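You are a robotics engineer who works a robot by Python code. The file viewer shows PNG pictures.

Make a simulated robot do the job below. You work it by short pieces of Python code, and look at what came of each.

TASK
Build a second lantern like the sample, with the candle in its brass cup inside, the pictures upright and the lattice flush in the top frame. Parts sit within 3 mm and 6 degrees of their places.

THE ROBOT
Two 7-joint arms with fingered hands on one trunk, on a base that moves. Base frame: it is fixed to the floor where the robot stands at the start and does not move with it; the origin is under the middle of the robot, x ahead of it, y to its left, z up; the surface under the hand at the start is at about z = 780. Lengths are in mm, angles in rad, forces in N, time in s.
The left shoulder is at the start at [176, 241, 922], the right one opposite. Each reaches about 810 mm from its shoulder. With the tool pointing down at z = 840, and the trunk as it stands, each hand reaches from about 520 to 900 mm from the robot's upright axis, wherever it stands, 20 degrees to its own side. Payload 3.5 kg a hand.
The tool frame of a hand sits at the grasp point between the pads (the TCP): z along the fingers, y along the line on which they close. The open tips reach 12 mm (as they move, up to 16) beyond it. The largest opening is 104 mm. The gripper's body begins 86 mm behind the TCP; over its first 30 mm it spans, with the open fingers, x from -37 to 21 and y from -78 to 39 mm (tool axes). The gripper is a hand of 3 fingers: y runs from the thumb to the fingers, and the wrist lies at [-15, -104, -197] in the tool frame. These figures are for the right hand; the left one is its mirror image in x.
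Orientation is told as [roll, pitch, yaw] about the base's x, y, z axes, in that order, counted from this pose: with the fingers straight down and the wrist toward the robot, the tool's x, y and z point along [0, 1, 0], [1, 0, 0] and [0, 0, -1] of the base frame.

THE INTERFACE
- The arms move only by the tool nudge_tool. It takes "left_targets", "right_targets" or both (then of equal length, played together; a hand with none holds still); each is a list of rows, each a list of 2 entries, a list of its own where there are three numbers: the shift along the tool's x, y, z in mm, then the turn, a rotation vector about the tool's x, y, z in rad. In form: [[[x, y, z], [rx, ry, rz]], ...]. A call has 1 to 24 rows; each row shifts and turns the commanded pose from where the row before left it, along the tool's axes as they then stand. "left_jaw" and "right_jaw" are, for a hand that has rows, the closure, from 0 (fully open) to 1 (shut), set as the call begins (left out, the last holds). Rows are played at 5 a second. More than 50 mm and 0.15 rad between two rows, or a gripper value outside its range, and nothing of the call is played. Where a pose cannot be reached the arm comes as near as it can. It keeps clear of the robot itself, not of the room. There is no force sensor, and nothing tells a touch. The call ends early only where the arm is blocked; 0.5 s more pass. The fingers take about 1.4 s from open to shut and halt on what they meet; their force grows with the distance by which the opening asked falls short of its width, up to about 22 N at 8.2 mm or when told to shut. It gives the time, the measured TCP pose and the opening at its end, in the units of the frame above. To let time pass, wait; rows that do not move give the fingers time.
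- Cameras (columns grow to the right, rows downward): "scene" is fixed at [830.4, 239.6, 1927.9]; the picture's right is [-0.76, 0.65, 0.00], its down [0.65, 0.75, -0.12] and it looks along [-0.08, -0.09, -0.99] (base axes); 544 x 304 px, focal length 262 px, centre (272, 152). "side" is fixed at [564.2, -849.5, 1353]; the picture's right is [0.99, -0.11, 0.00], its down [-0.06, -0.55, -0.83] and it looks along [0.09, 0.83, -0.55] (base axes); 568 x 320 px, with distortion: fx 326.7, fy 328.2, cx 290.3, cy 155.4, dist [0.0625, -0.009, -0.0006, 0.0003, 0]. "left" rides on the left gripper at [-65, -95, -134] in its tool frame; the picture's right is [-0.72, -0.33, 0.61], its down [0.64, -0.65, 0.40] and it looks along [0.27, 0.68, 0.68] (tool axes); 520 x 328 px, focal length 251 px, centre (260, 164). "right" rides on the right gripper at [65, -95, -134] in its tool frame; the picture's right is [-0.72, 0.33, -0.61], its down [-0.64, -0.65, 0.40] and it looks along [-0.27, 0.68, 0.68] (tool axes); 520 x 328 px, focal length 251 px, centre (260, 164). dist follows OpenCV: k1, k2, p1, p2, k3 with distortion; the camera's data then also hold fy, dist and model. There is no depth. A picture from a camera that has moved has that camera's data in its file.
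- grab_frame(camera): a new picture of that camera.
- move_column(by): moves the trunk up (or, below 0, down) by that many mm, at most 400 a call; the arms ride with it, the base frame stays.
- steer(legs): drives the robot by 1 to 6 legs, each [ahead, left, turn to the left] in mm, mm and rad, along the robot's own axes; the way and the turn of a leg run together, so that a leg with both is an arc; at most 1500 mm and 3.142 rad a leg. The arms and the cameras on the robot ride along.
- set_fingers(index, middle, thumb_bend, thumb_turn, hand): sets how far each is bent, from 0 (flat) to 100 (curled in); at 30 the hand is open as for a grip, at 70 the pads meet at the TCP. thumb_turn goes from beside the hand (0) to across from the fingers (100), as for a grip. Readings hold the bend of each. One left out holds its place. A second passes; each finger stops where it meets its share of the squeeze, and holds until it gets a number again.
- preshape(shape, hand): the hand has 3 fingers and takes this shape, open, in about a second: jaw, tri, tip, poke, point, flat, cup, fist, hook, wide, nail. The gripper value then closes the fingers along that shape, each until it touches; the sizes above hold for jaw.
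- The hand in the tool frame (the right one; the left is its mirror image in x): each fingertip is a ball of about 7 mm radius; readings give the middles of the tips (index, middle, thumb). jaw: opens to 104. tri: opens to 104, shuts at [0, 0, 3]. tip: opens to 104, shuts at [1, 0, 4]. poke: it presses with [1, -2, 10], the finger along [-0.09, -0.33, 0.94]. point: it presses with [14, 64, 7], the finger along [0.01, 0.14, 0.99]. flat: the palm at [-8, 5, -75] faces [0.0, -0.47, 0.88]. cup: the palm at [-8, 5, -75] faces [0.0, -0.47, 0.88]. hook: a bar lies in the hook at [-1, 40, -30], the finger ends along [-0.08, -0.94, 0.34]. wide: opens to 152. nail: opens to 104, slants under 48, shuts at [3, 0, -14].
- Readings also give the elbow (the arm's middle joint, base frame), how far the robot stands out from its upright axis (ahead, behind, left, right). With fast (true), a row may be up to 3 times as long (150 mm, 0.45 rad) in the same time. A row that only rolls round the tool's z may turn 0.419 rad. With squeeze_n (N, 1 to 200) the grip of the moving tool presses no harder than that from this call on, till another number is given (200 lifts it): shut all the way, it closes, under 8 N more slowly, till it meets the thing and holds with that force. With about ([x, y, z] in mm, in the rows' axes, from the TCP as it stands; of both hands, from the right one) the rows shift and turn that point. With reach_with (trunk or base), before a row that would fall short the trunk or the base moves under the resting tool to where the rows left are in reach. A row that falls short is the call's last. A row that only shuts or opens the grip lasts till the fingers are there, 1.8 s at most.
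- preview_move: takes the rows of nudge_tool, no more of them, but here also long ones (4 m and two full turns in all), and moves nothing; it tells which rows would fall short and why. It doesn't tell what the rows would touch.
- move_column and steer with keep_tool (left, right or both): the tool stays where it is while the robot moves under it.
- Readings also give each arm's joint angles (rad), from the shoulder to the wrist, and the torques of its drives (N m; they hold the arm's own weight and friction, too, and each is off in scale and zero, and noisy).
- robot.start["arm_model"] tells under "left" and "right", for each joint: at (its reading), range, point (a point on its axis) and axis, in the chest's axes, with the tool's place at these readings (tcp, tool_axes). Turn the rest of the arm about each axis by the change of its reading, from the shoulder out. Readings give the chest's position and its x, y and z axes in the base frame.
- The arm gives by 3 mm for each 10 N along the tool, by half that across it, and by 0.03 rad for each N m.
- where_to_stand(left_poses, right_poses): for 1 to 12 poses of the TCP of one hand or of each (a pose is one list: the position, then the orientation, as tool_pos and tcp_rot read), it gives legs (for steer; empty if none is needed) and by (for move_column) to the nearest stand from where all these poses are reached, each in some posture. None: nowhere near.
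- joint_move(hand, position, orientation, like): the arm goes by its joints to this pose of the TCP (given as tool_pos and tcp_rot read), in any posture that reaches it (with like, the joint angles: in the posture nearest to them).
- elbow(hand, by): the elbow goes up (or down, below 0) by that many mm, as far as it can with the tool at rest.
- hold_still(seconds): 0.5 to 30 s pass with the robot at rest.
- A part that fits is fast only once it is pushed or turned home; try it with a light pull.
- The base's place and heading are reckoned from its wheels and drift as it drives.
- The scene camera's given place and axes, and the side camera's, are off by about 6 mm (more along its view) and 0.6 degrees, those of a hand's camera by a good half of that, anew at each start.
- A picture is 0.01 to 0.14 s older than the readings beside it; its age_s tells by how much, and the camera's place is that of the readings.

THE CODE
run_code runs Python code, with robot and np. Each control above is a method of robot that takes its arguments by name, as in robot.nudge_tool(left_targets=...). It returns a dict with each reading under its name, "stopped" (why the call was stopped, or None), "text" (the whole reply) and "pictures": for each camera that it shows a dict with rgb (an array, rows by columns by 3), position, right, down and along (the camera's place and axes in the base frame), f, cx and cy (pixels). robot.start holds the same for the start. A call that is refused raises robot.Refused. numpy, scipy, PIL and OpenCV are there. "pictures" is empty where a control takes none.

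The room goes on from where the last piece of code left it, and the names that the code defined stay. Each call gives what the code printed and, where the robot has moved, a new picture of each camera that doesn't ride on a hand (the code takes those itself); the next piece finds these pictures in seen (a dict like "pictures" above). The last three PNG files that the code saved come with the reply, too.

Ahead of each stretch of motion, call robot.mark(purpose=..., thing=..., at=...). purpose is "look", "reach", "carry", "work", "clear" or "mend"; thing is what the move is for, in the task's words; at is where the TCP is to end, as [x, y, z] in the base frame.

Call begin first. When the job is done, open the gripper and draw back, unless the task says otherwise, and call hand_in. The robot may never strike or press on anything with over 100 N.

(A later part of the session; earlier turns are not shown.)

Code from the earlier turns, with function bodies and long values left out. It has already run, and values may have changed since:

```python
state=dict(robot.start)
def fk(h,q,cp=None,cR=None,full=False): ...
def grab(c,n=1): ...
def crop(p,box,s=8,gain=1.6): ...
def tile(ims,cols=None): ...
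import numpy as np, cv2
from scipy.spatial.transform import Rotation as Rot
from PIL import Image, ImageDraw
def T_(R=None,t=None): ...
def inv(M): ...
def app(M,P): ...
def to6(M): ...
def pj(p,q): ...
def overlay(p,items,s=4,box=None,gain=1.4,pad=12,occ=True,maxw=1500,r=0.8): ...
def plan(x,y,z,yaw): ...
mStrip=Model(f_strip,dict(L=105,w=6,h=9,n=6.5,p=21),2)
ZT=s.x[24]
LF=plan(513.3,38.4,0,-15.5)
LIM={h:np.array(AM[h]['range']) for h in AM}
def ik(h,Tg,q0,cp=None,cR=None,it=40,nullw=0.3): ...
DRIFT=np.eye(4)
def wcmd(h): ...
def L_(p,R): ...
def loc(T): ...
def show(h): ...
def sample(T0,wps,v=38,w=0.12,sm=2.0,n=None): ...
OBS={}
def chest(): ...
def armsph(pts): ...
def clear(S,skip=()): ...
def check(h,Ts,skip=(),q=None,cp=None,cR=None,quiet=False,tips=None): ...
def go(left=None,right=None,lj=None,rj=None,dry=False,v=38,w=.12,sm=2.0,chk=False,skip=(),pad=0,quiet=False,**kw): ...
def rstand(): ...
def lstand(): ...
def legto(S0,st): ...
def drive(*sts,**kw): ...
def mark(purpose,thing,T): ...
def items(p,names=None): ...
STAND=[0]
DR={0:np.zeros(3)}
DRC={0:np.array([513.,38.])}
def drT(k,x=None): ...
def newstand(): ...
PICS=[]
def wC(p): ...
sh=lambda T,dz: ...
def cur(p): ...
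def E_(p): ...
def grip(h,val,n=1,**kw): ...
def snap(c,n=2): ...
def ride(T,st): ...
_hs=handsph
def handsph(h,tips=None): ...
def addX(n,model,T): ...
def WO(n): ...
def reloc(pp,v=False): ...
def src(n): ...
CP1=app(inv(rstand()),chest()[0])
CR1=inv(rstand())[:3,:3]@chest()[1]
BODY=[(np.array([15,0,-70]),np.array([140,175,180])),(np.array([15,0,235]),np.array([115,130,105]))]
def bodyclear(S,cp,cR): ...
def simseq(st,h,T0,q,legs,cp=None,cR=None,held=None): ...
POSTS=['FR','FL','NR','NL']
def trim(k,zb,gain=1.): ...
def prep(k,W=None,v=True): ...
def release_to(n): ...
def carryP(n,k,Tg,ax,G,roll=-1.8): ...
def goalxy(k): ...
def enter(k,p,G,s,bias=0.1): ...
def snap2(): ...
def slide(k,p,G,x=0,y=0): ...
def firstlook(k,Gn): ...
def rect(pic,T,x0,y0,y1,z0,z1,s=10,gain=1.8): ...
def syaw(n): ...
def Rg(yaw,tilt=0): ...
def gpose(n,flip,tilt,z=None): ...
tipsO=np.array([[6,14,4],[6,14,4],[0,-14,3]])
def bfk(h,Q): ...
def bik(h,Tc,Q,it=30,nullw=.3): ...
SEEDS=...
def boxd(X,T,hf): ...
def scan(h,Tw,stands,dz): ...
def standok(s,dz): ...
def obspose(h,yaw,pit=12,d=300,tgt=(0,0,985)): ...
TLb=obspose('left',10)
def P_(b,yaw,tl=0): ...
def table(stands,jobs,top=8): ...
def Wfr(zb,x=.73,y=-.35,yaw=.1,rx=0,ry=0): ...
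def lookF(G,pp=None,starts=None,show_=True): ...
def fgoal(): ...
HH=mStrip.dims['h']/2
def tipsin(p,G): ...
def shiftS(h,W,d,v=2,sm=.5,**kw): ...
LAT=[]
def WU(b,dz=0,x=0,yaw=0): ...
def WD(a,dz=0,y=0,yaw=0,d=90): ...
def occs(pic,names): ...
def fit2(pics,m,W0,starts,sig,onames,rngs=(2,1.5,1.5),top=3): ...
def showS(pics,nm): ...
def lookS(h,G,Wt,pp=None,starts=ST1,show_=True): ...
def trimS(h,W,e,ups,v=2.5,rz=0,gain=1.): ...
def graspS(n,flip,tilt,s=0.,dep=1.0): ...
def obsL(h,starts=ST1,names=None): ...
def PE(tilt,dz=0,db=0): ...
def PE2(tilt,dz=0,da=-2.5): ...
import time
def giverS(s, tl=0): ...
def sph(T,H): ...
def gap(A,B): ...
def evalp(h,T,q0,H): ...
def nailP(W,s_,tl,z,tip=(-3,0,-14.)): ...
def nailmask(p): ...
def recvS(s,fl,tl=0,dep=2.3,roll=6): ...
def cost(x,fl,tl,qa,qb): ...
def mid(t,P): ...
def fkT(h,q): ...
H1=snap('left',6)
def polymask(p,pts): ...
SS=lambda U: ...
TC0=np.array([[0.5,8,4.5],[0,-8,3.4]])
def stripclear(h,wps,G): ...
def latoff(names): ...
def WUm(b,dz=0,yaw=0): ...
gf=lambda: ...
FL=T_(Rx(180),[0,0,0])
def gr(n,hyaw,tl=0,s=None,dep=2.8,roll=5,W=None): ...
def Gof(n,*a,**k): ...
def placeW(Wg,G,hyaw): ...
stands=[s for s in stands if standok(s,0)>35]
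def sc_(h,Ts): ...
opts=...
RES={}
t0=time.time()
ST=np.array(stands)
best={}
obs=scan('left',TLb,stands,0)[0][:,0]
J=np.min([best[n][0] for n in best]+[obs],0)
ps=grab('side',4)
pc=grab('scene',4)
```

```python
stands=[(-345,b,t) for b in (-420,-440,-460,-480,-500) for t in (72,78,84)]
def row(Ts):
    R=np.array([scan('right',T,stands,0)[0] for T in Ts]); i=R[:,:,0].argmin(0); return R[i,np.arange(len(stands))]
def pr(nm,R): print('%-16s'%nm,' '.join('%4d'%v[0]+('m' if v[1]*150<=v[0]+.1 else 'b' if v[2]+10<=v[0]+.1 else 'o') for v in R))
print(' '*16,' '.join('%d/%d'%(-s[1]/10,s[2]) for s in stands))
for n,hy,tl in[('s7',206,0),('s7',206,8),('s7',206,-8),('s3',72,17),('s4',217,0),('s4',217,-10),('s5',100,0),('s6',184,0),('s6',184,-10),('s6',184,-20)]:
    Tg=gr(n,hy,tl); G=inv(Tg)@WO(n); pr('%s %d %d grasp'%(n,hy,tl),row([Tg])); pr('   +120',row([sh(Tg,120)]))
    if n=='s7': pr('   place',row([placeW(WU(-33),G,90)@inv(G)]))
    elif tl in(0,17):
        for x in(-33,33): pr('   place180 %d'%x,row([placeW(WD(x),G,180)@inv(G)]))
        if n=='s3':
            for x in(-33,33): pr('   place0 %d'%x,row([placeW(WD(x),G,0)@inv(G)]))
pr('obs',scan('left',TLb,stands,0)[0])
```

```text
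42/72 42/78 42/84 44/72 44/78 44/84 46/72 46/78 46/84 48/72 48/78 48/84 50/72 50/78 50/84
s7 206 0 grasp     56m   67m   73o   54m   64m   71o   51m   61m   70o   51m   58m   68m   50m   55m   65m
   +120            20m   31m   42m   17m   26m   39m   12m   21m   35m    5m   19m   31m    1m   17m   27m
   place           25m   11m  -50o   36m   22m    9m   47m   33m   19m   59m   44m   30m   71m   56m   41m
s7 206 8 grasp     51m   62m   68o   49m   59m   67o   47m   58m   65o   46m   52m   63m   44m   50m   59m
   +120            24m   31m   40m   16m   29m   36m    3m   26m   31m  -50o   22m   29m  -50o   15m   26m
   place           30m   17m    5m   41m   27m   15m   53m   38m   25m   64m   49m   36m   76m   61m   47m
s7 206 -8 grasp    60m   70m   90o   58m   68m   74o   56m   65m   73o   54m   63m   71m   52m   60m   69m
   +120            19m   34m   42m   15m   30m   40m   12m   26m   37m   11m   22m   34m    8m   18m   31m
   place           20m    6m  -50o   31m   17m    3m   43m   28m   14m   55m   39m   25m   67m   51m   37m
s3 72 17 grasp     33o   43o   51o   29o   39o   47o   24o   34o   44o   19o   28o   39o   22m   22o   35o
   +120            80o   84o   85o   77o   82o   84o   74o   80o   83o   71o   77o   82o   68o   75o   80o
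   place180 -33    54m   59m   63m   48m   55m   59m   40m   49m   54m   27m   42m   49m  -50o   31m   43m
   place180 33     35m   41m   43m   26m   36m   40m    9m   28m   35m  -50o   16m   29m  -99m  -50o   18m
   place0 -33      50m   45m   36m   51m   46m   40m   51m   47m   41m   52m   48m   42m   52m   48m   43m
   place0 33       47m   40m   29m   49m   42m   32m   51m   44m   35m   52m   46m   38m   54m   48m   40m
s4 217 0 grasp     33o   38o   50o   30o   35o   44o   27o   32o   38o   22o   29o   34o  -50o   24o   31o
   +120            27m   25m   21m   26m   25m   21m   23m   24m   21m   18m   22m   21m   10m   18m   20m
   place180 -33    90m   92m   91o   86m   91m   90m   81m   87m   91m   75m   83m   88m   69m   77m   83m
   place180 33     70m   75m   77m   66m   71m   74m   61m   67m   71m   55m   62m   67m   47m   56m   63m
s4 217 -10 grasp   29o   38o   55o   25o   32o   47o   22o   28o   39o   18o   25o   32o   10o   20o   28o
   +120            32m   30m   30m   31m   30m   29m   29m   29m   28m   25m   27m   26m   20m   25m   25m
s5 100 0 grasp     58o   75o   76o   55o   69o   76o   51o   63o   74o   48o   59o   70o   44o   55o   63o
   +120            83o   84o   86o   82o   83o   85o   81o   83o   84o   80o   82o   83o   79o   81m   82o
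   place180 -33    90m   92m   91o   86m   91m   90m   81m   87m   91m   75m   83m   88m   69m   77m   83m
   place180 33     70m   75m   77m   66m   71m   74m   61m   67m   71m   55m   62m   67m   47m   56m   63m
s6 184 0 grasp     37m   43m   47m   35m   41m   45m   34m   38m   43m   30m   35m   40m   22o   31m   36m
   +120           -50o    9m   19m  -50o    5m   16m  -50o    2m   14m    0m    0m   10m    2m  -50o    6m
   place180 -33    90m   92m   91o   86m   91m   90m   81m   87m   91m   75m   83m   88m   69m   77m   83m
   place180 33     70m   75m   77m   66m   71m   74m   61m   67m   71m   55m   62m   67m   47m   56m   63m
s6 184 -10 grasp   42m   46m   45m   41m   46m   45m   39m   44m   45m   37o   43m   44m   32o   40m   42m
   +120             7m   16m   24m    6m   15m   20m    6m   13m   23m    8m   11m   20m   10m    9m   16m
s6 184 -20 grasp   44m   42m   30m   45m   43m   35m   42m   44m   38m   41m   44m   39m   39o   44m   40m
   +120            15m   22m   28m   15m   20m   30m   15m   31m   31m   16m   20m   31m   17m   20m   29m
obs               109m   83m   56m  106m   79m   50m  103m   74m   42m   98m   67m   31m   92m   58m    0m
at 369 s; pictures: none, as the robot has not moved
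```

```python
SB=(-345,-460,78); cp,cR=chest()
def sweep(st,qs,tips={}):
    S0=rstand(); lg=legto(S0,st); w={}
    A0={}
    for h_,q_ in qs.items():
        P,R,pts,ax=fk(h_,q_,cp,cR,True); A0[h_]=np.vstack([sph(T_(R,P),handsph(h_)),armsph(pts)])
    for t in np.linspace(0,1,25):
        th=lg[2]*t; d=np.array([[np.sin(th),-(1-np.cos(th))],[1-np.cos(th),np.sin(th)]])/max(th,1e-9)@np.array(lg[:2])*t if t else np.zeros(2)
        M=S0@plan(d[0],d[1],0,np.degrees(th))@inv(S0)
        for h_,A in A0.items():
            for n,dd in clear(np.c_[app(M,A[:,:3]),A[:,3]]).items(): w[h_,n]=min(w.get((h_,n),999),round(dd.min()))
        if round(t*24)%6==0: print(loc(M@S0)[:2,3].round(0),end=' ')
    print({k:v for k,v in w.items() if v<120})
qL=np.array(state['left_joint angles']); qR=np.array(state['right_joint angles'])
TL1=ride(TLb,SB); ql,_=check('left',sample(wcmd('left'),[TL1]))
for P,y in(([200,-230,1090],150),([170,-200,1090],140),([220,-250,1070],160)):
    TR1=ride(L_(P,Rg(y)),SB); print(to6(loc(TR1)))
    qr,_=check('right',sample(wcmd('right'),[sh(wcmd('right'),40),TR1])); sweep(SB,{'left':ql,'right':qr})
```

```text
left 11 rows ikerr 0 margin (np.float64(0.51), 2, 10) q [ 1.88  0.11 -1.39  1.12  1.76 -0.96 -0.2 ] elb [  22.  181. 1189.] {}
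[-422.72 -396.45 1090.     78.57  161.95    0.  ]
right 18 rows ikerr 0 margin (np.float64(0.18), 6, 17) q [ 1.91  1.69 -1.22  1.63  2.23 -1.82 -1.06] elb [-673. -304. 1152.] {('lantern', 'hand'): (30, 0, 20)}
[-434.  195.] [-542.   35.] [-563. -156.] [-492. -335.] [-345. -460.] {('left', 'lantern'): 94, ('right', 'sample'): 89}
[-383.74 -379.71 1090.     92.38  154.48    0.  ]
right 17 rows ikerr 0 margin (np.float64(0.35), 6, 16) q [ 1.96  1.68 -1.27  1.77  2.18 -1.66 -0.81] elb [-671. -305. 1151.] {('lantern', 'hand'): (30, 0, 20)}
[-434.  195.] [-542.   35.] [-563. -156.] [-492. -335.] [-345. -460.] {('left', 'lantern'): 94, ('right', 'sample'): 89}
[-448.71 -407.61 1070.     64.15  168.18    0.  ]
right 19 rows ikerr 0 margin (np.float64(0.09), 6, 18) q [ 1.82  1.7  -1.21  1.55  2.25 -1.91 -1.32] elb [-675. -303. 1153.] {('lantern', 'hand'): (30, 0, 20)}
[-434.  195.] [-542.   35.] [-563. -156.] [-492. -335.] [-345. -460.] {('left', 'lantern'): 94, ('right', 'sample'): 69}
at 369 s; pictures: none, as the robot has not moved
```

```python
from scipy.optimize import minimize
def jplan(h,q0,T1,c,R,G=None,other=None,q1=None,hc=35,tmax=25,n=6,verbose=True):
    H=handsph(h); lo,hi=LIM[h].T; q0=np.array(q0,float)
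    if q1 is None:
        cands=[ik(h,T1,s,c,R,it=40,nullw=.2) for s in [q0]+list(SEEDS)]
        cands=[x for x in cands if x[1]<2]; cands.sort(key=lambda x:np.abs(x[0]-q0).sum()-6*min(x[2].min(),.3)); q1=cands[0][0]
    ts=np.linspace(0,1,15); SP=None if G is None else np.c_[app(G,[[s,0,0] for s in np.linspace(-53,53,7)]),[6]*7]
    def qs(x,t): return (1-t)*q0+t*q1+np.sin(np.pi*t)*x[:7]+np.sin(2*np.pi*t)*x[7:]
    def ev(x):
        o=[];Ps=[];Rs=[]
        for t in ts:
            q=qs(x,t); P,Rr,pts,ax=fk(h,q,c,R,True); T=T_(Rr,P); S=sph(T,H if SP is None else np.vstack([H,SP])); A=armsph(pts); al=np.vstack([S,A]); cl=np.min(list(clear(al).values()),0)
            o.append([cl[:len(S)].min(),cl[len(S):].min(),bodyclear(np.vstack([S,A[1:4]]),c,R),999 if other is None else gap(al,other),np.minimum(q-lo,hi-q).min()*100]); Ps.append(P); Rs.append(Rr)
        return np.array(o),np.array(Ps),Rs
    o0=ev(np.zeros(14))[0]; want=np.minimum([hc,40,25,35,35],np.outer(1-ts,o0[0])+np.outer(ts,o0[-1])+60*np.sin(np.pi*ts)[:,None]*[1,.3,.3,.5,.2])
    def cst(x):
        o,Ps,Rs=ev(x); L=(np.diff(Ps,axis=0)**2).sum(); a=sum(Rot.from_matrix(Rs[i].T@Rs[i+1]).magnitude()**2 for i in range(len(Rs)-1))
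        return (np.maximum(want-o,0)**2).sum()+L*14/1500+a*14*35+20*(x**2).sum()
    t0=time.time(); bx=[np.zeros(14),cst(np.zeros(14))]
    class Stop(Exception): pass
    def f(x):
        v=cst(x)
        if v<bx[1]: bx[:]=[x.copy(),v]
        if time.time()-t0>tmax: raise Stop
        return v
    try: minimize(f,np.zeros(14),method='L-BFGS-B',options=dict(eps=2e-3,maxiter=25))
    except Stop: pass
    x=bx[0]; o,Ps,Rs=ev(x); W=[]
    for t in np.linspace(0,1,n+1)[1:-1]: P,Rr=fk(h,qs(x,t),c,R)[:2]; W.append(T_(Rr,P))
    if verbose: print('q1',q1,'min hand/arm/body/other/margin',o[1:-1].min(0).round(0),[tuple(loc(T)[:3,3].round().astype(int).tolist()) for T in W])
    return W+[T1],q1
SBw=LF@plan(SB[0],SB[1],0,SB[2]); cB=app(SBw,CP1); RB=SBw[:3,:3]@CR1
TR0=L_([170,-200,1090],Rg(140)); TR1=ride(TR0,SB); qr,_=check('right',sample(wcmd('right'),[sh(wcmd('right'),40),TR1]))
P,Rr,pts,ax=fk('left',ql,cB,RB,True); OTH=np.vstack([sph(T_(Rr,P),handsph('left')),armsph(pts)])
Tg7=gr('s7',206,0); G7=inv(Tg7)@WO('s7')
w1,q1=jplan('right',qr,sh(Tg7,32),cB,RB,other=OTH)
Tp=placeW(WU(-33,45),G7,90)@inv(G7)
w2,q2=jplan('right',q1,Tp,cB,RB,G=G7,other=OTH)
q_=simseq(SB,'right',TR0,qr,[('to s7',w1),('down',[Tg7]),('up',[sh(Tg7,32)]),('carry',w2),('place',[sh(Tp,-45)])])
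```

```text
right 17 rows ikerr 0 margin (np.float64(0.35), 6, 16) q [ 1.96  1.68 -1.27  1.77  2.18 -1.66 -0.81] elb [-671. -305. 1151.] {('lantern', 'hand'): (30, 0, 20)}
q1 [ 1.27  1.72 -1.66  1.4   2.11 -1.68 -2.68] min hand/arm/body/other/margin [ 35.  84. 280. 350.  34.] [(196, -218, 1037), (223, -241, 982), (243, -268, 933), (255, -301, 890), (258, -340, 853)]
q1 [ 1.38  1.08 -0.84  2.26  1.13 -1.51  0.83] min hand/arm/body/other/margin [ 34.  70. 112. 131.  28.] [(252, -319, 861), (230, -247, 916), (178, -179, 983), (108, -127, 1033), (45, -82, 1044)]
to s7    e 0 m 0.30 j6 body 277 obs 75 [ 1.44  1.72 -1.8   1.4   2.08 -1.7  -2.67] elb [ 199. -509. 1146.]
down     e 0 m 0.27 j7 body 346 obs 64 [ 1.38  1.66 -1.86  1.34  2.12 -1.61 -2.73] elb [ 203. -493. 1139.]
up       e 0 m 0.29 j7 body 346 obs 67 [ 1.39  1.72 -1.76  1.4   2.09 -1.7  -2.67] elb [ 199. -508. 1147.]
carry    e 0 m 0.25 j4 body 112 obs 77 [ 1.7   1.17 -1.22  2.26  1.19 -1.35  0.9 ] elb [ 198. -343. 1150.]
place    e 0 m 0.22 j4 body 118 obs 79 [ 1.61  1.19 -1.29  2.29  1.05 -1.26  0.94] elb [ 200. -351. 1136.]
at 369 s; pictures: none, as the robot has not moved
```

```python
mark('reach','fourth notch-up lattice strip',Tg7)
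go(left=[TL1],right=[sh(wcmd('right'),40),TR1],chk=True,dry=True)
go(left=[TL1],right=[sh(wcmd('right'),40),TR1])
sweep(SB,{'left':np.array(state['left_joint angles']),'right':np.array(state['right_joint angles'])})
```

```text
left 17 rows ikerr 0 margin (np.float64(0.51), 2, 16) q [ 1.88  0.11 -1.39  1.12  1.75 -0.96 -0.2 ] elb [  22.  181. 1188.] {}
right 17 rows ikerr 0 margin (np.float64(0.35), 6, 16) q [ 1.96  1.68 -1.27  1.77  2.18 -1.66 -0.81] elb [-671. -305. 1151.] {('lantern', 'hand'): (30, 0, 20)}
arm-arm 94.0
every row is in reach
left at [  -3.56 -227.49 1082.5 ] rpy [  -0.29  -11.86 -101.37] err(tool) [ 0.64  0.08 -0.71  0.14 -0.21 -0.38] open 29.2 q [ 1.88  0.1  -1.38  1.11  1.75 -0.97 -0.19] elb [  24.  180. 1190.]
right at [-383.98 -378.8  1089.3 ] rpy [-0.   -0.17 28.29] err(tool) [ 0.92  0.22  0.7  -0.17  0.   -0.05] open 4.7 q [ 1.95  1.69 -1.26  1.77  2.18 -1.66 -0.82] elb [-673. -305. 1151.]
[-434.  195.] [-542.   35.] [-563. -156.] [-492. -335.] [-345. -460.] {('left', 'lantern'): 96, ('right', 'sample'): 90}
at 372 s; pictures: scene, side
```

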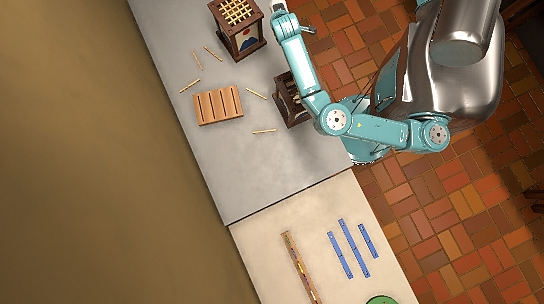

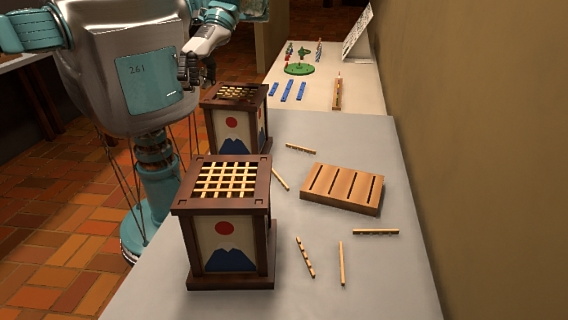

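```python
def floorpt(p,u,v,z=0):
    C=wC(p); d=C[:3,:3]@np.array([(u-p['cx'])/p['f'],(v-p['cy'])/p['f'],1]); t=(z-C[2,3])/d[2]; return app(inv(LF),C[:3,3]+t*d).round(0)
print(floorpt(H1,321,250),floorpt(H1,324,320),floorpt(H1,314,284))
pr_=snap('right',2); pl_=snap('left',2)
ims=[]
for p in(pr_,pl_):
    im=Image.fromarray(np.clip(p['rgb']*1.4,0,255).astype(np.uint8)).resize((1040,656)); d=ImageDraw.Draw(im)
    for st in((-345,-460),(-492,-335),(-563,-156)):
        pts=app(inv(wC(p))@LF,[[st[0]+260*np.cos(a),st[1]+260*np.sin(a),0] for a in np.linspace(0,6.28,60)])
        for c_ in pts:
            if c_[2]>50: u,v=pj(p,c_); d.ellipse((2*u-2,2*v-2,2*u+2,2*v+2),fill=(0,255,0))
    ims.append(im)
tile(ims).save('a.png')
```

```text
[-1143. -1439.     0.] [-1883. -1396.     0.] [-1404. -1311.     0.]
at 372 s; pictures: none, as the robot has not moved
```

```python
r=drive(SB); print(r.get('stopped')); newstand()
B1=snap('left',5); B2=snap('right',5)
show('left'); show('right')
tile([overlay(B1,items(B1,['top','base']+LAT),1.8,box=(0,0,520,328)),overlay(B2,items(B2,['top','base','sbase','sframe','s3','s4']),1.8,box=(0,0,520,328))]).save('a.png')
```

```text
stand [-335.58 -476.42   80.6 ] t 377.4
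None
left at [-128.93   85.07 1081.5 ] rpy [ -0.34 -12.09  12.25] err(tool) [0. 0. 0. 0. 0. 0.] open 29.2 q [ 1.88  0.1  -1.38  1.11  1.75 -0.97 -0.2 ] elb [-514.  -59. 1187.]
right at [ 163.93 -199.65 1088.7 ] rpy [  0.11  -0.11 142.25] err(tool) [0. 0. 0. 0. 0. 0.] open 4.7 q [ 1.95  1.69 -1.26  1.77  2.18 -1.66 -0.82] elb [ 208. -494. 1152.]
at 377 s; pictures: scene, side, a.png
```

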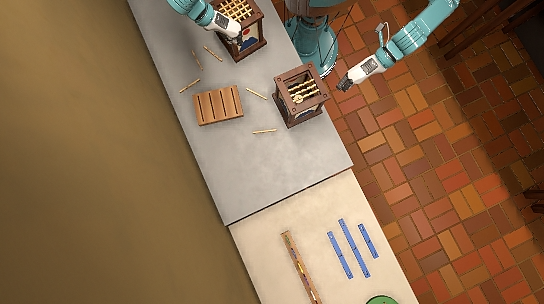

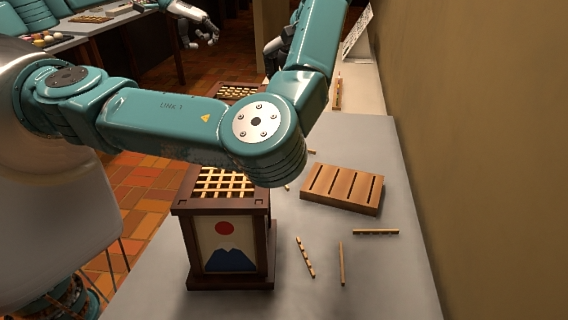

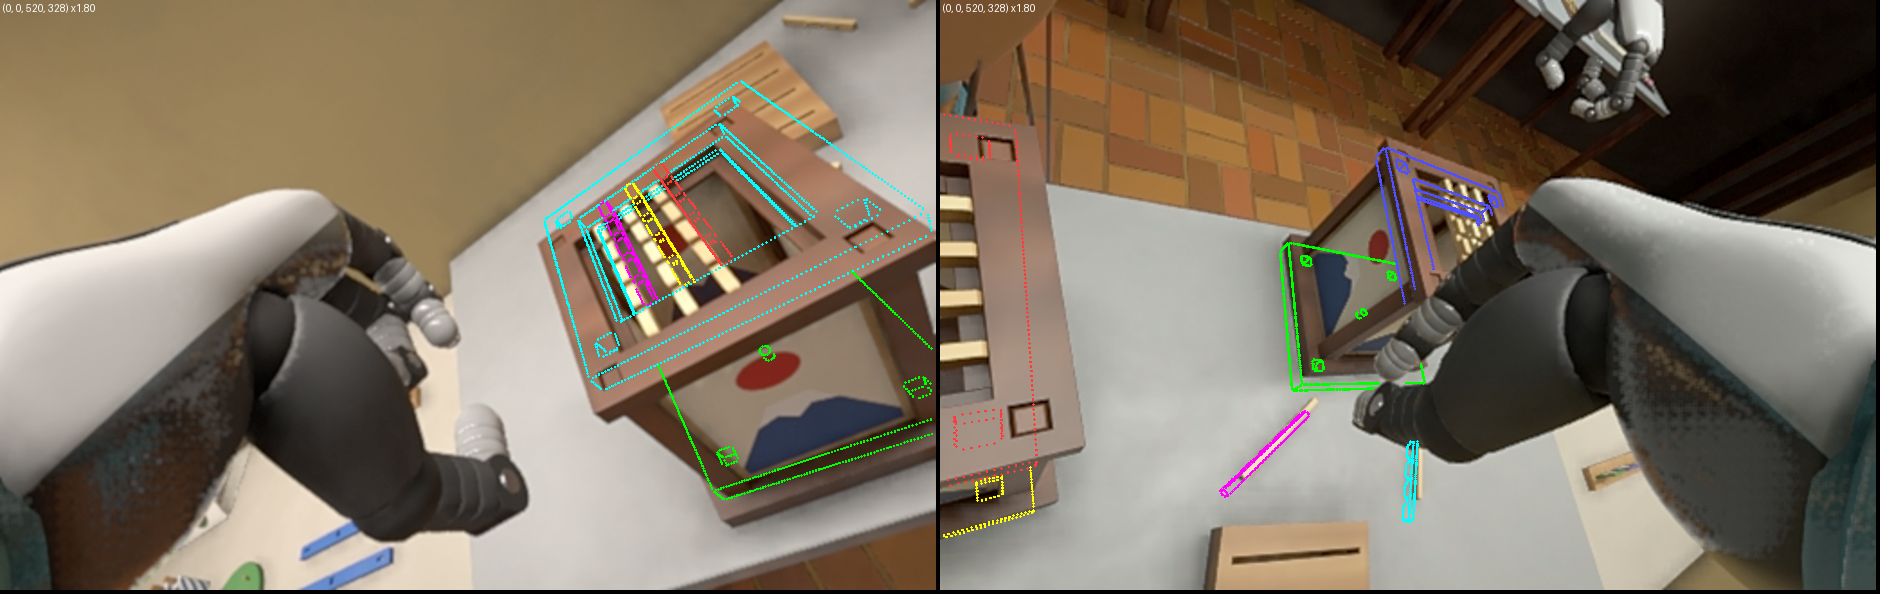

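```python
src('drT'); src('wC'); print(DR[STAND[0]], DRC[STAND[0]])
from scipy.optimize import least_squares
k=STAND[0]
P3=app(WO('top'),[[80,80,0],[-80,80,0],[80,-80,0]]); UV=np.array([(538,245),(598,413),(738,108)])/1.8
print(pj(B1,app(inv(wC(B1)),P3))*1.8)
P4=app(WO('s4'),[[-53,0,-5.6],[53,0,-5.6]]); print(pj(B2,app(inv(wC(B2)),P4))*1.8+[940,0])
```

```text
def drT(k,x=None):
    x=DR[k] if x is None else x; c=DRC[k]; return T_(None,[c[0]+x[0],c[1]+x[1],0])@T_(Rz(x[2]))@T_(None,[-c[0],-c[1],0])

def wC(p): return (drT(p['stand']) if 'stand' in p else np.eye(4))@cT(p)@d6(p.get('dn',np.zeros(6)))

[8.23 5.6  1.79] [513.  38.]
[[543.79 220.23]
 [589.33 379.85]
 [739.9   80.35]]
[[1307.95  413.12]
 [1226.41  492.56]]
at 377 s; pictures: none, as the robot has not moved
```

```python
UV2=(np.array([(1318,401),(1236,480)])-[940,0])/1.8
def rs(x):
    DR[k]=np.array(x); return np.r_[(pj(B1,app(inv(wC(B1)),P3))-UV).ravel(),(pj(B2,app(inv(wC(B2)),P4))-UV2).ravel()]
x0=DR[k].copy(); s_=least_squares(rs,x0); DR[k]=s_.x; print(s_.x,s_.fun)
reloc([(B1,['top','base']+POSTS+LAT),(B2,['top','base','sbase','sframe','s3','s4']+POSTS)])
print(lstand(), DR[k], to6(DRIFT), to6(drT(k)))
```

```text
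[24.07 -5.7  -0.97] [ 0.4  -1.31 -0.81  1.24 -1.15 -5.5  -1.15 -1.3   3.46 -1.63]
fit 1072:0.20 158:0.12 128:0.58 120:0.57 166:0.18 272:0.38 183:0.54 184:0.44 183:0.31 561:0.15 300:0.16 72:0.27 378:0.29 112:0.17 185:0.18 177:0.21 1:0.60 344:0.22 247:0.61
('dr', 10) [22.42 -6.96 -0.81]; ('n', 0) [-0.22  0.03 -0.29  0.11 -0.01  0.04]; ('n', 1) [ 0.06  0.16 -0.18  0.01 -0.03 -0.07]
[-340.1  -468.74   78.01] [22.42 -6.96 -0.81] [21.94  0.27  0.    0.    0.   -0.81] [21.94  0.27  0.    0.    0.   -0.81]
at 377 s; pictures: a.png
```

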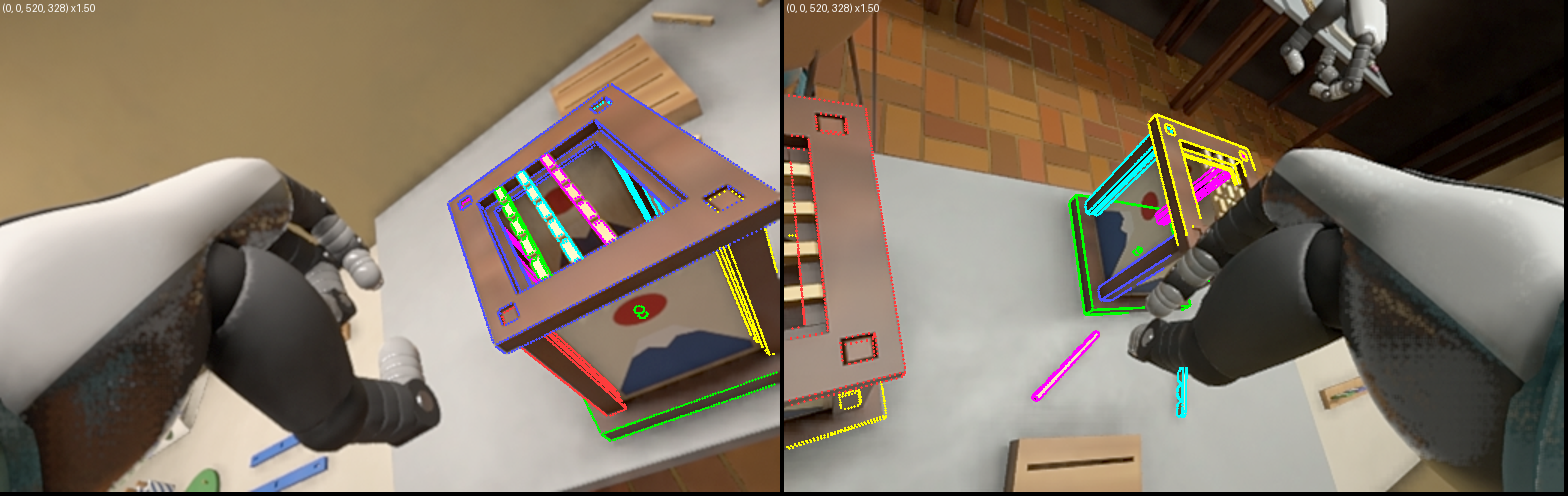

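```python
cp,cR=chest()
def othersph(h):
    q=np.array(state[h+'_joint angles']); P,Rr,pts,ax=fk(h,q,cp,cR,True); return np.vstack([sph(T_(Rr,P),handsph(h)),armsph(pts)])
def qn(h): return np.array(state[h+'_joint angles'])
Tg7=gr('s7',206,0)
w1,q1=jplan('right',qn('right'),sh(Tg7,32),cp,cR,other=othersph('left'),hc=40)
go(right=w1,dry=True)
```

```text
q1 [ 1.27  1.71 -1.64  1.42  2.1  -1.69 -2.65] min hand/arm/body/other/margin [ 39.  86. 279. 349.  34.] [(198, -229, 1034), (225, -250, 983), (252, -275, 935), (270, -306, 891), (269, -343, 854)]
right 13 rows ikerr 0 margin (np.float64(0.3), 6, 11) q [ 1.45  1.71 -1.78  1.42  2.08 -1.71 -2.63] elb [ 204. -516. 1141.] {}
arm-arm 344.0
every row is in reach
at 377 s; pictures: scene, side
```

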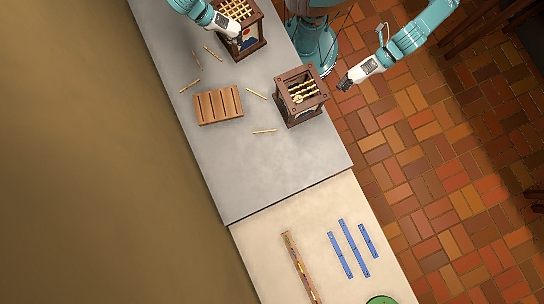

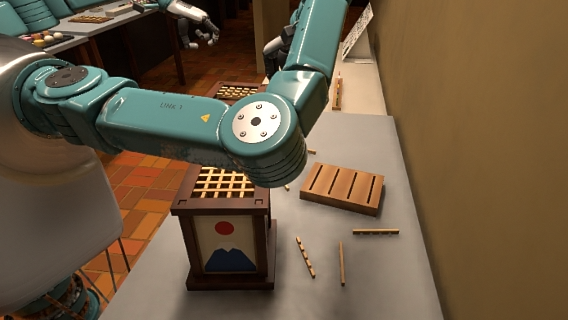

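```python
go(right=w1,rj=0.82,v=32)
def lookT(n,W0=None,wide=True,nm='t'):
    p=snap('right',5); W0=WO(n) if W0 is None else W0
    st=[[x,y,0,0,0,rz] for x in(-4,0,4) for y in(-3,0,3) for rz in(-2,2)] if wide else [[x,y,0,0,0,0] for x in(-1.5,0,1.5) for y in(-1,0,1)]
    W=fit2([p],mStrip,W0,st,(3,3,.05,.05,.05,2) if wide else (2,2,.3,.05,.05,1),[],top=3 if wide else 2); addX(nm,'strip',W)
    F=W if W[2,2]>0 else W@FL
    print('open',tipsin(p,inv(cur(p))@F).ravel(),'closed',app(inv(F)@cur(p),TC0).ravel())
    overlay(p,items(p,[nm]),5,gain=1.4,pad=20).save('a.png'); return p,W
C1,W7=lookT('s7')
overlay(C1,items(C1,['t','sbase','sframe']),1.8,box=(0,0,520,328)).save('b.png')
```

```text
right at [ 251.39 -384.97  824.5 ] rpy [   0.     -4.87 -153.87] err(tool) [-1.18  0.83  0.6   0.13  0.01 -0.08] open 15.3 q [ 1.51  1.72 -1.81  1.44  2.06 -1.72 -2.62] elb [ 202. -518. 1138.]
   [92.5] [ 0.65  0.25 -0.   -0.   -0.01 -0.01]
   [62.] [ 3.79  0.27  0.   -0.    0.   -0.07]
   [57.5] [ 5.04  0.25 -0.   -0.   -0.   -0.04]
open [  8.54 -16.82  35.81   9.17  16.98  33.1 ] closed [ 9.73 -8.93 34.13  9.19  7.1  33.85]
at 381 s; pictures: scene, side, a.png, b.png
```

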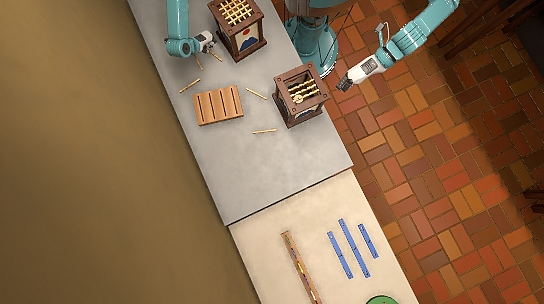

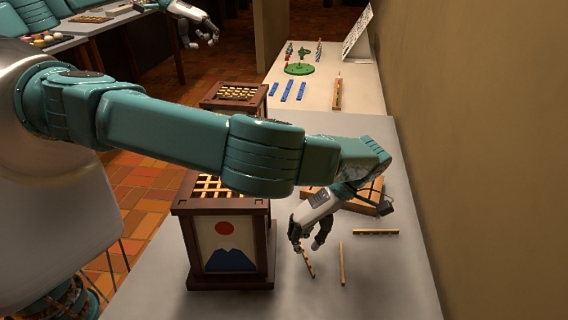

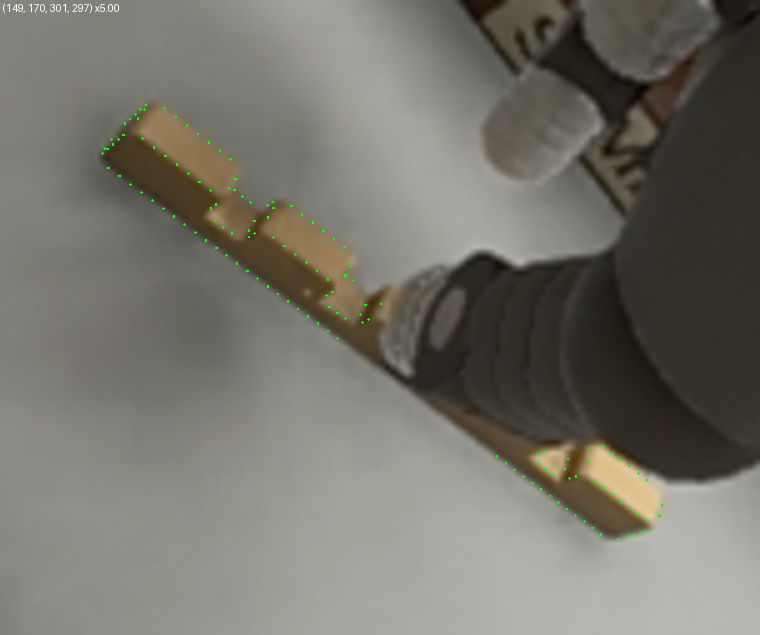

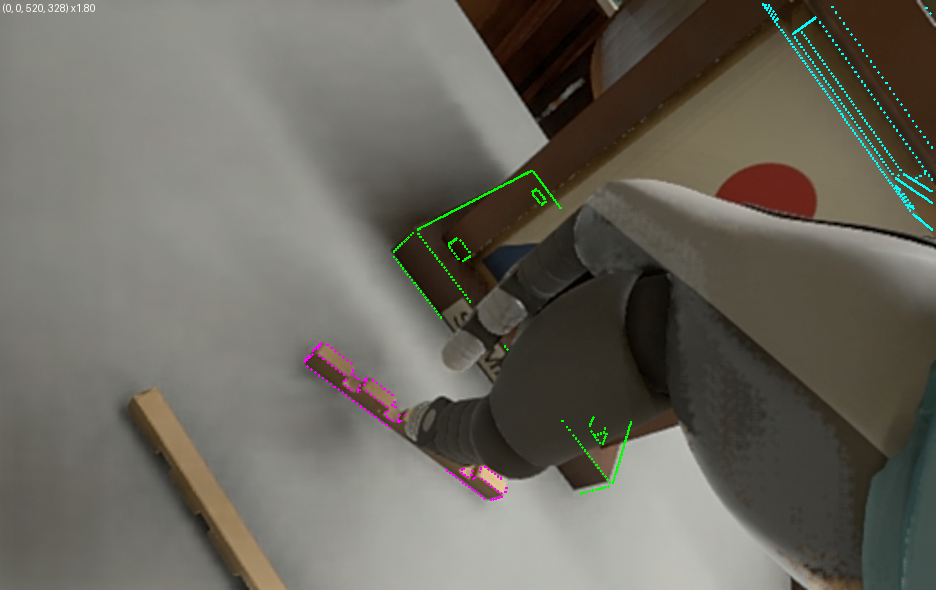

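```python
Tg=E_(C1)@gr('s7',206,0,W=W7,dep=3.2)
go(right=[(sh(Tg,8),12),(Tg,4)],sm=1.5)
C2,W7=lookT('s7',W7,False)
```

```text
right at [ 253.84 -386.4   794.5 ] rpy [  -0.11   -4.81 -153.99] err(tool) [-0.6   0.28 -1.27  0.26 -0.08 -0.09] open 15.4 q [ 1.46  1.66 -1.88  1.37  2.1  -1.63 -2.69] elb [ 208. -503. 1132.]
   [48.7] [ 0.52  0.44  0.01  0.    0.   -0.14]
   [37.9] [-0.38  0.14 -0.13 -0.   -0.01  0.13]
open [  9.84 -14.82   5.38   9.37  17.99   3.03] closed [11.02 -6.93  3.71 10.49  9.1   3.48]
at 382 s; pictures: scene, side, a.png
```

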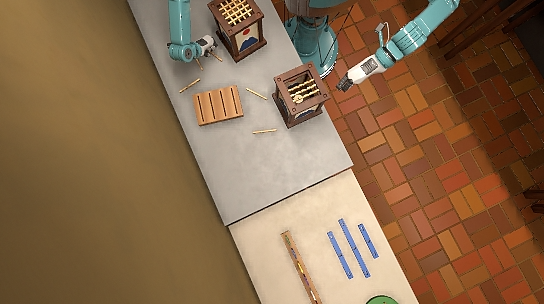

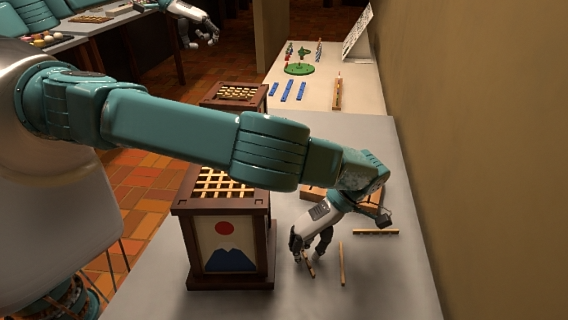

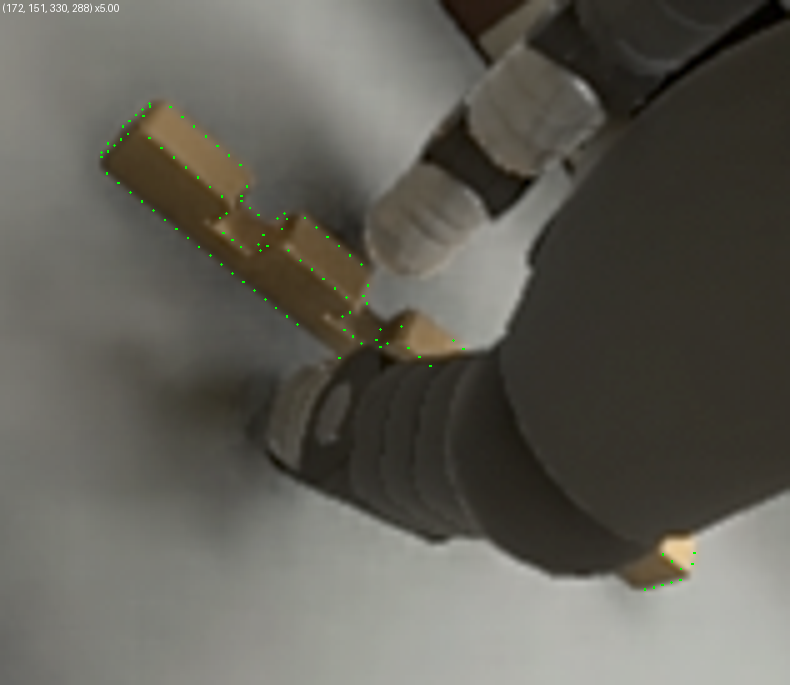

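```python
shiftS('right',W7,[.2,-1.1,.5])
grip('right',1.0,squeeze_n=3)
def liftcheck(W,name):
    p=snap('right',5); G=inv(cur(p))@W; F=np.eye(4) if W[2,2]>0 else FL; print(tipsin(p,G@F).ravel())
    go(right=[(sh(wcmd('right'),5),3),(sh(wcmd('right'),18),8)],sm=1)
    p=snap('right',5)
    W=fit2([p],mStrip,cur(p)@G,[[0,y,0,0,ry,rz] for y in(-1,1) for ry in(-2,0,2) for rz in(-5,-2.5,0,2.5,5)],(1.5,1.5,1,3,1.5,2),[],top=3); addX('h','strip',W); G=inv(cur(p))@W
    print(tipsin(p,G@F).ravel(),to6(loc(W@F)))
    overlay(p,items(p,['h']),5,gain=1.5,pad=20).save('a.png'); return G
mark('carry','fourth notch-up lattice strip',WU(-33)@T_(np.eye(3),[-11,0,7]))
G4=liftcheck(W7,'s7')
```

```text
right at [ 252.79 -386.36  794.  ] rpy [   0.     -4.81 -153.99] err(tool) [-1.29  0.01 -0.29  0.26  0.04 -0.09] open 0.4 q [ 1.45  1.67 -1.88  1.38  2.1  -1.63 -2.68] elb [ 208. -504. 1134.]
tips [  1.9   2.9   3.6  -8.5  -2.3 -48.6   0.2 -12.    1.9] bend [68.0, 94.0, 68.0, 100.0]
[12.54 -3.69  4.47 10.81 11.3   4.92]
right at [ 253.09 -387.11  812.5 ] rpy [  -0.11   -4.81 -153.99] err(tool) [-0.49  0.12 -0.78  0.26 -0.08 -0.09] open 0.4 q [ 1.47  1.7  -1.83  1.41  2.08 -1.68 -2.65] elb [ 205. -514. 1135.]
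   [29.7] [ 0.94  0.99  0.04 -0.97  1.69  7.05]
   [22.7] [ 0.98  1.62 -0.32 -1.07  0.53  6.63]
   [15.4] [-0.25 -1.77  0.14 -2.64  2.49  0.72]
[10.8  -6.14  4.67 10.9   8.94  5.35] [ 250.29 -377.25  804.65    0.14    2.08  -57.04]
at 385 s; pictures: scene, side, a.png
```

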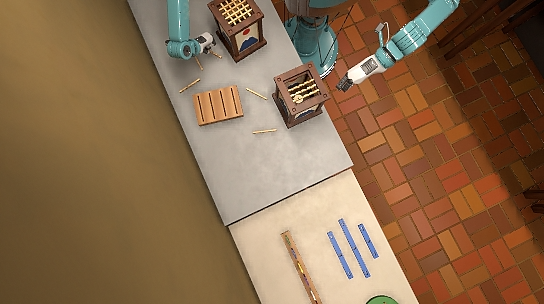

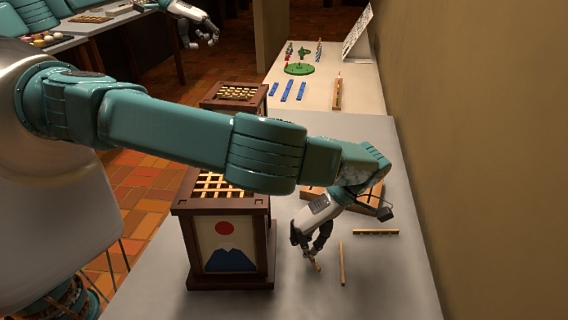

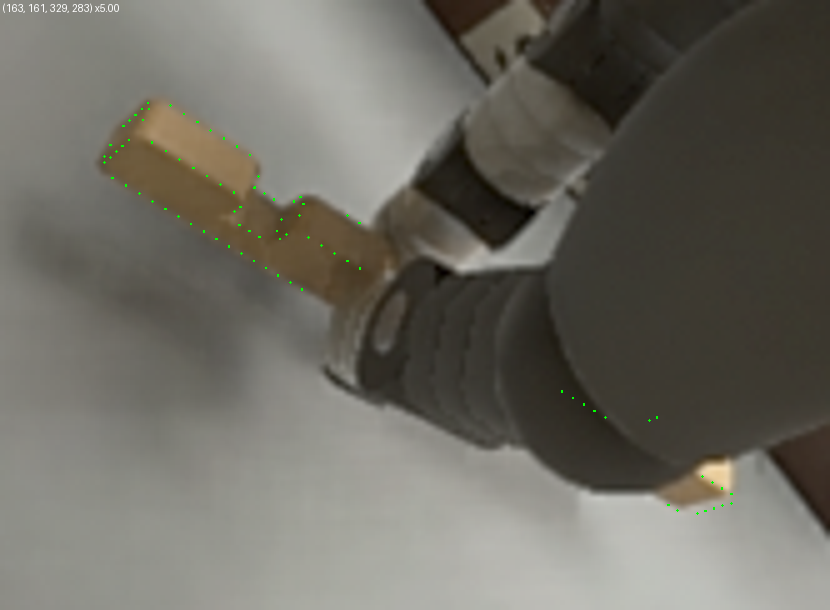

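```python
C4=snap('right',8); print(C4['tips'].ravel())
W=fit2([C4],mStrip,cur(C4)@G4,[[x,y,z,0,ry,rz] for x in(0,1.5) for y in(-1,1) for z in(0,) for ry in(-3,-1.5,0) for rz in(-1,1,3)],(1.5,1.5,1,3,1.5,2),[],top=4); addX('h','strip',W); G4=inv(cur(C4))@W
print(tipsin(C4,G4).ravel(),to6(loc(W)),fit2.sd)
tile([overlay(C4,items(C4,['h']),5,gain=2,pad=20),crop(C4,(205,180,275,255),10,2.4)]).save('a.png')
```

```text
[  1.9   2.9   3.6  -8.6  -2.9 -53.    0.2 -12.    1.9]
   [37.5] [ 0.91  0.49  0.58  0.19 -2.52  1.59]
   [36.3] [ 0.75  0.2   0.21 -0.03 -2.24  1.39]
   [35.2] [ 0.6  -0.08 -0.18 -0.08 -1.86  1.15]
   [33.2] [ 0.71 -0.24 -0.48  0.25 -1.44  0.91]
[ 9.88 -6.89  3.68 10.42  8.18  4.29] [ 251.21 -377.75  805.19   -0.91   -0.32  -55.44] [0.32 0.41 0.61 1.12 0.46 0.3 ]
at 385 s; pictures: a.png
```

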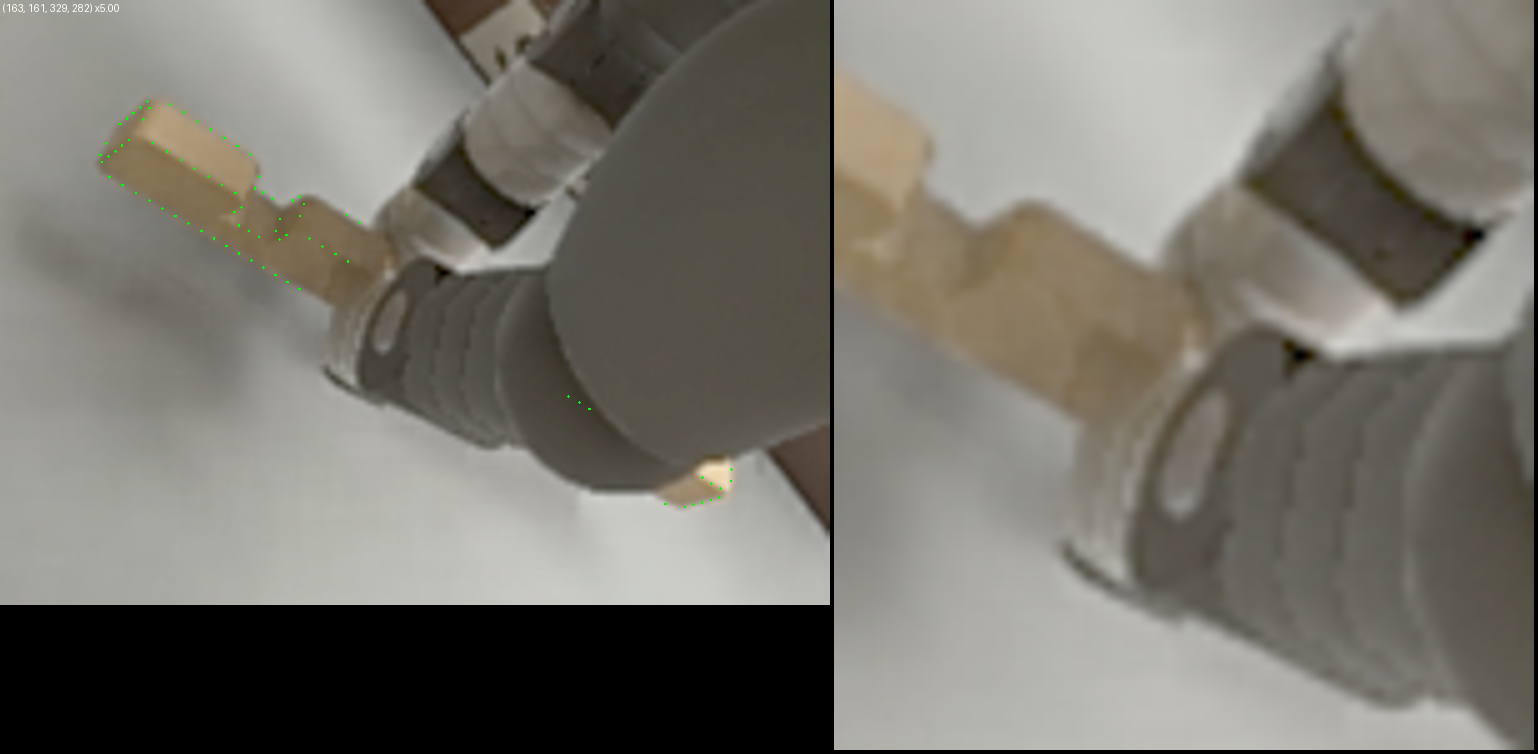

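```python
mark('mend','fourth notch-up lattice strip',sh(wcmd('right'),-18))
dz=ZT+HH-loc(WO('h'))[2,3]; print(dz)
go(right=[(sh(wcmd('right'),dz+4.3),7),(sh(wcmd('right'),dz+.3),2)],sm=1)
C5=snap('right',5)
grip('right',0.82,n=2)
W7=cur(C5)@G4; e=to6(loc(W7)); W7=LF@plan(e[0],e[1],ZT+HH,e[5])
C6,W7=lookT('s7',W7,True)
```

```text
-18.68319542467691
right at [ 252.7  -386.39  793.8 ] rpy [   0.     -4.81 -153.99] err(tool) [-1.31  0.13 -0.46  0.26  0.04 -0.09] open 0.4 q [ 1.44  1.67 -1.87  1.38  2.1  -1.63 -2.68] elb [ 208. -505. 1132.]
right at [ 252.91 -386.43  794.3 ] rpy [   0.     -4.7  -153.99] err(tool) [-1.17 -0.   -0.98  0.37  0.04 -0.09] open 27.1 q [ 1.44  1.67 -1.87  1.38  2.1  -1.63 -2.68] elb [ 205. -505. 1134.]
tips [  0.   16.4   3.8  -9.   -2.1 -46.4  -0.4 -26.1   3.3] bend [62.0, 93.0, 56.0, 100.0]
   [52.6] [ 0.04  0.4  -0.   -0.   -0.   -1.79]
   [34.6] [ 4.06  0.35  0.   -0.    0.   -1.98]
   [34.2] [-3.06  0.48  0.   -0.   -0.   -1.8 ]
open [  6.42 -19.78   4.97  10.98  22.37   1.96] closed [  7.89 -11.58   3.58   9.27   4.4    3.36]
at 389 s; pictures: scene, side, a.png
```

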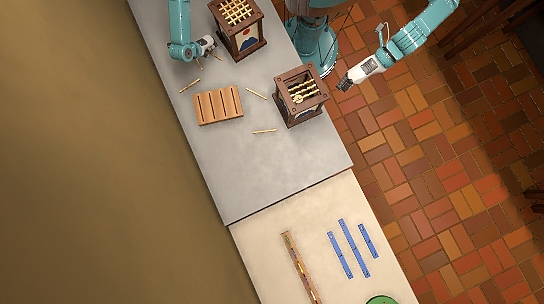

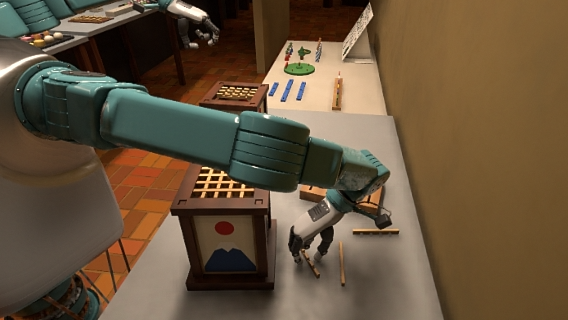

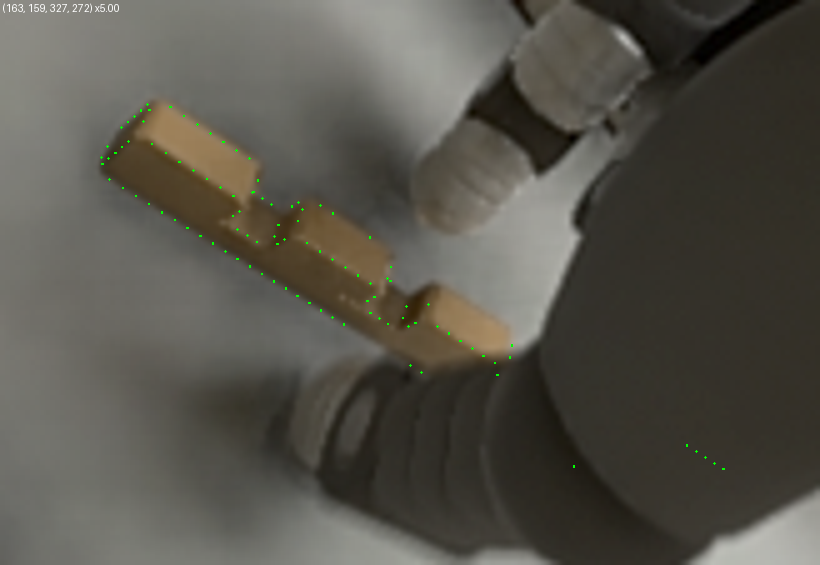

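```python
T0=wcmd('right'); T1=T0.copy(); T1[:3,3]+=W7[:3,:3]@[2.4,3.6,0]
go(right=[(sh(T0,1.5),2),(sh(T1,1.5),2),(sh(T1,.8),1)],sm=.5)
C7,W7=lookT('s7',W7,False); print(C7['tips'].ravel())
```

```text
right at [ 257.12 -387.09  794.5 ] rpy [   0.     -4.81 -153.99] err(tool) [-0.7   0.31 -0.35  0.26  0.04 -0.09] open 20.3 q [ 1.44  1.66 -1.87  1.35  2.1  -1.64 -2.7 ] elb [ 206. -503. 1129.]
   [38.3] [-0.15  0.02 -0.03  0.   -0.   -0.34]
   [35.2] [ 0.37 -0.01  0.03  0.    0.   -0.24]
open [  9.59 -16.32   6.    13.53  17.23   3.11] closed [11.   -8.11  4.58 12.29  7.88  4.32]
[  0.   16.4   3.8  -9.   -2.1 -46.4   0.2 -17.5   3.8]
at 390 s; pictures: scene, side, a.png
```

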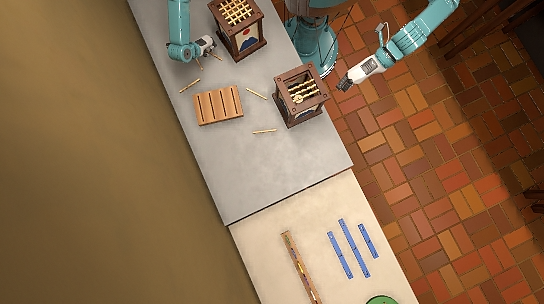

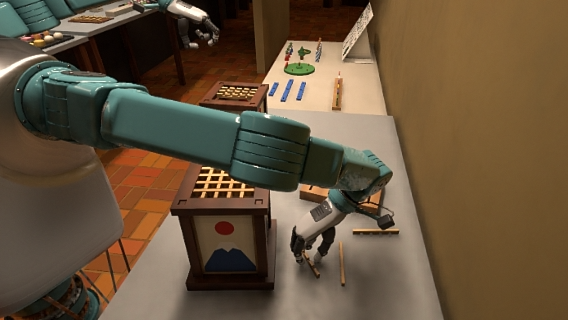

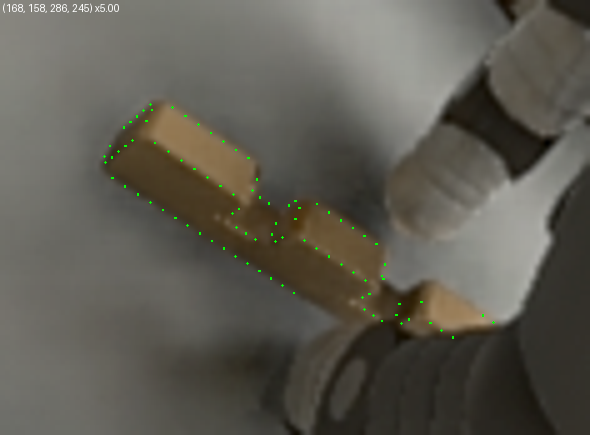

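```python
shiftS('right',W7,[-.3,0,-.6])
grip('right',1.0,squeeze_n=3)
mark('carry','fourth notch-up lattice strip',WU(-33)@T_(np.eye(3),[-11,0,7]))
G4=liftcheck(W7,'s7')
```

```text
right at [ 258.35 -386.66  793.8 ] rpy [   0.     -4.81 -153.99] err(tool) [-0.25 -1.02 -0.36  0.26  0.04 -0.09] open 0.0 q [ 1.44  1.66 -1.87  1.35  2.1  -1.64 -2.7 ] elb [ 209. -501. 1128.]
tips [  1.6   3.7   3.5  -9.8  -3.1 -50.7  -0.1 -11.2   3. ] bend [68.0, 95.0, 68.0, 100.0]
[11.81 -3.65  4.16 11.77 11.33  3.41]
right at [ 257.16 -386.87  812.1 ] rpy [   0.     -4.81 -153.99] err(tool) [-0.58  0.16 -0.56  0.26  0.04 -0.09] open 0.0 q [ 1.46  1.69 -1.82  1.39  2.08 -1.69 -2.66] elb [ 207. -511. 1137.]
   [28.5] [ 0.99  2.13 -0.6  -0.9   0.8   0.52]
   [24.2] [ 0.47 -0.95 -0.66 -3.03  0.18 -4.77]
   [23.8] [-0.01  0.2   0.18 -2.23 -1.58 -3.02]
[10.7  -5.96  4.82 10.8   9.04  4.31] [ 252.97 -376.88  803.87   -0.4     1.19  -57.1 ]
at 393 s; pictures: scene, side, a.png
```

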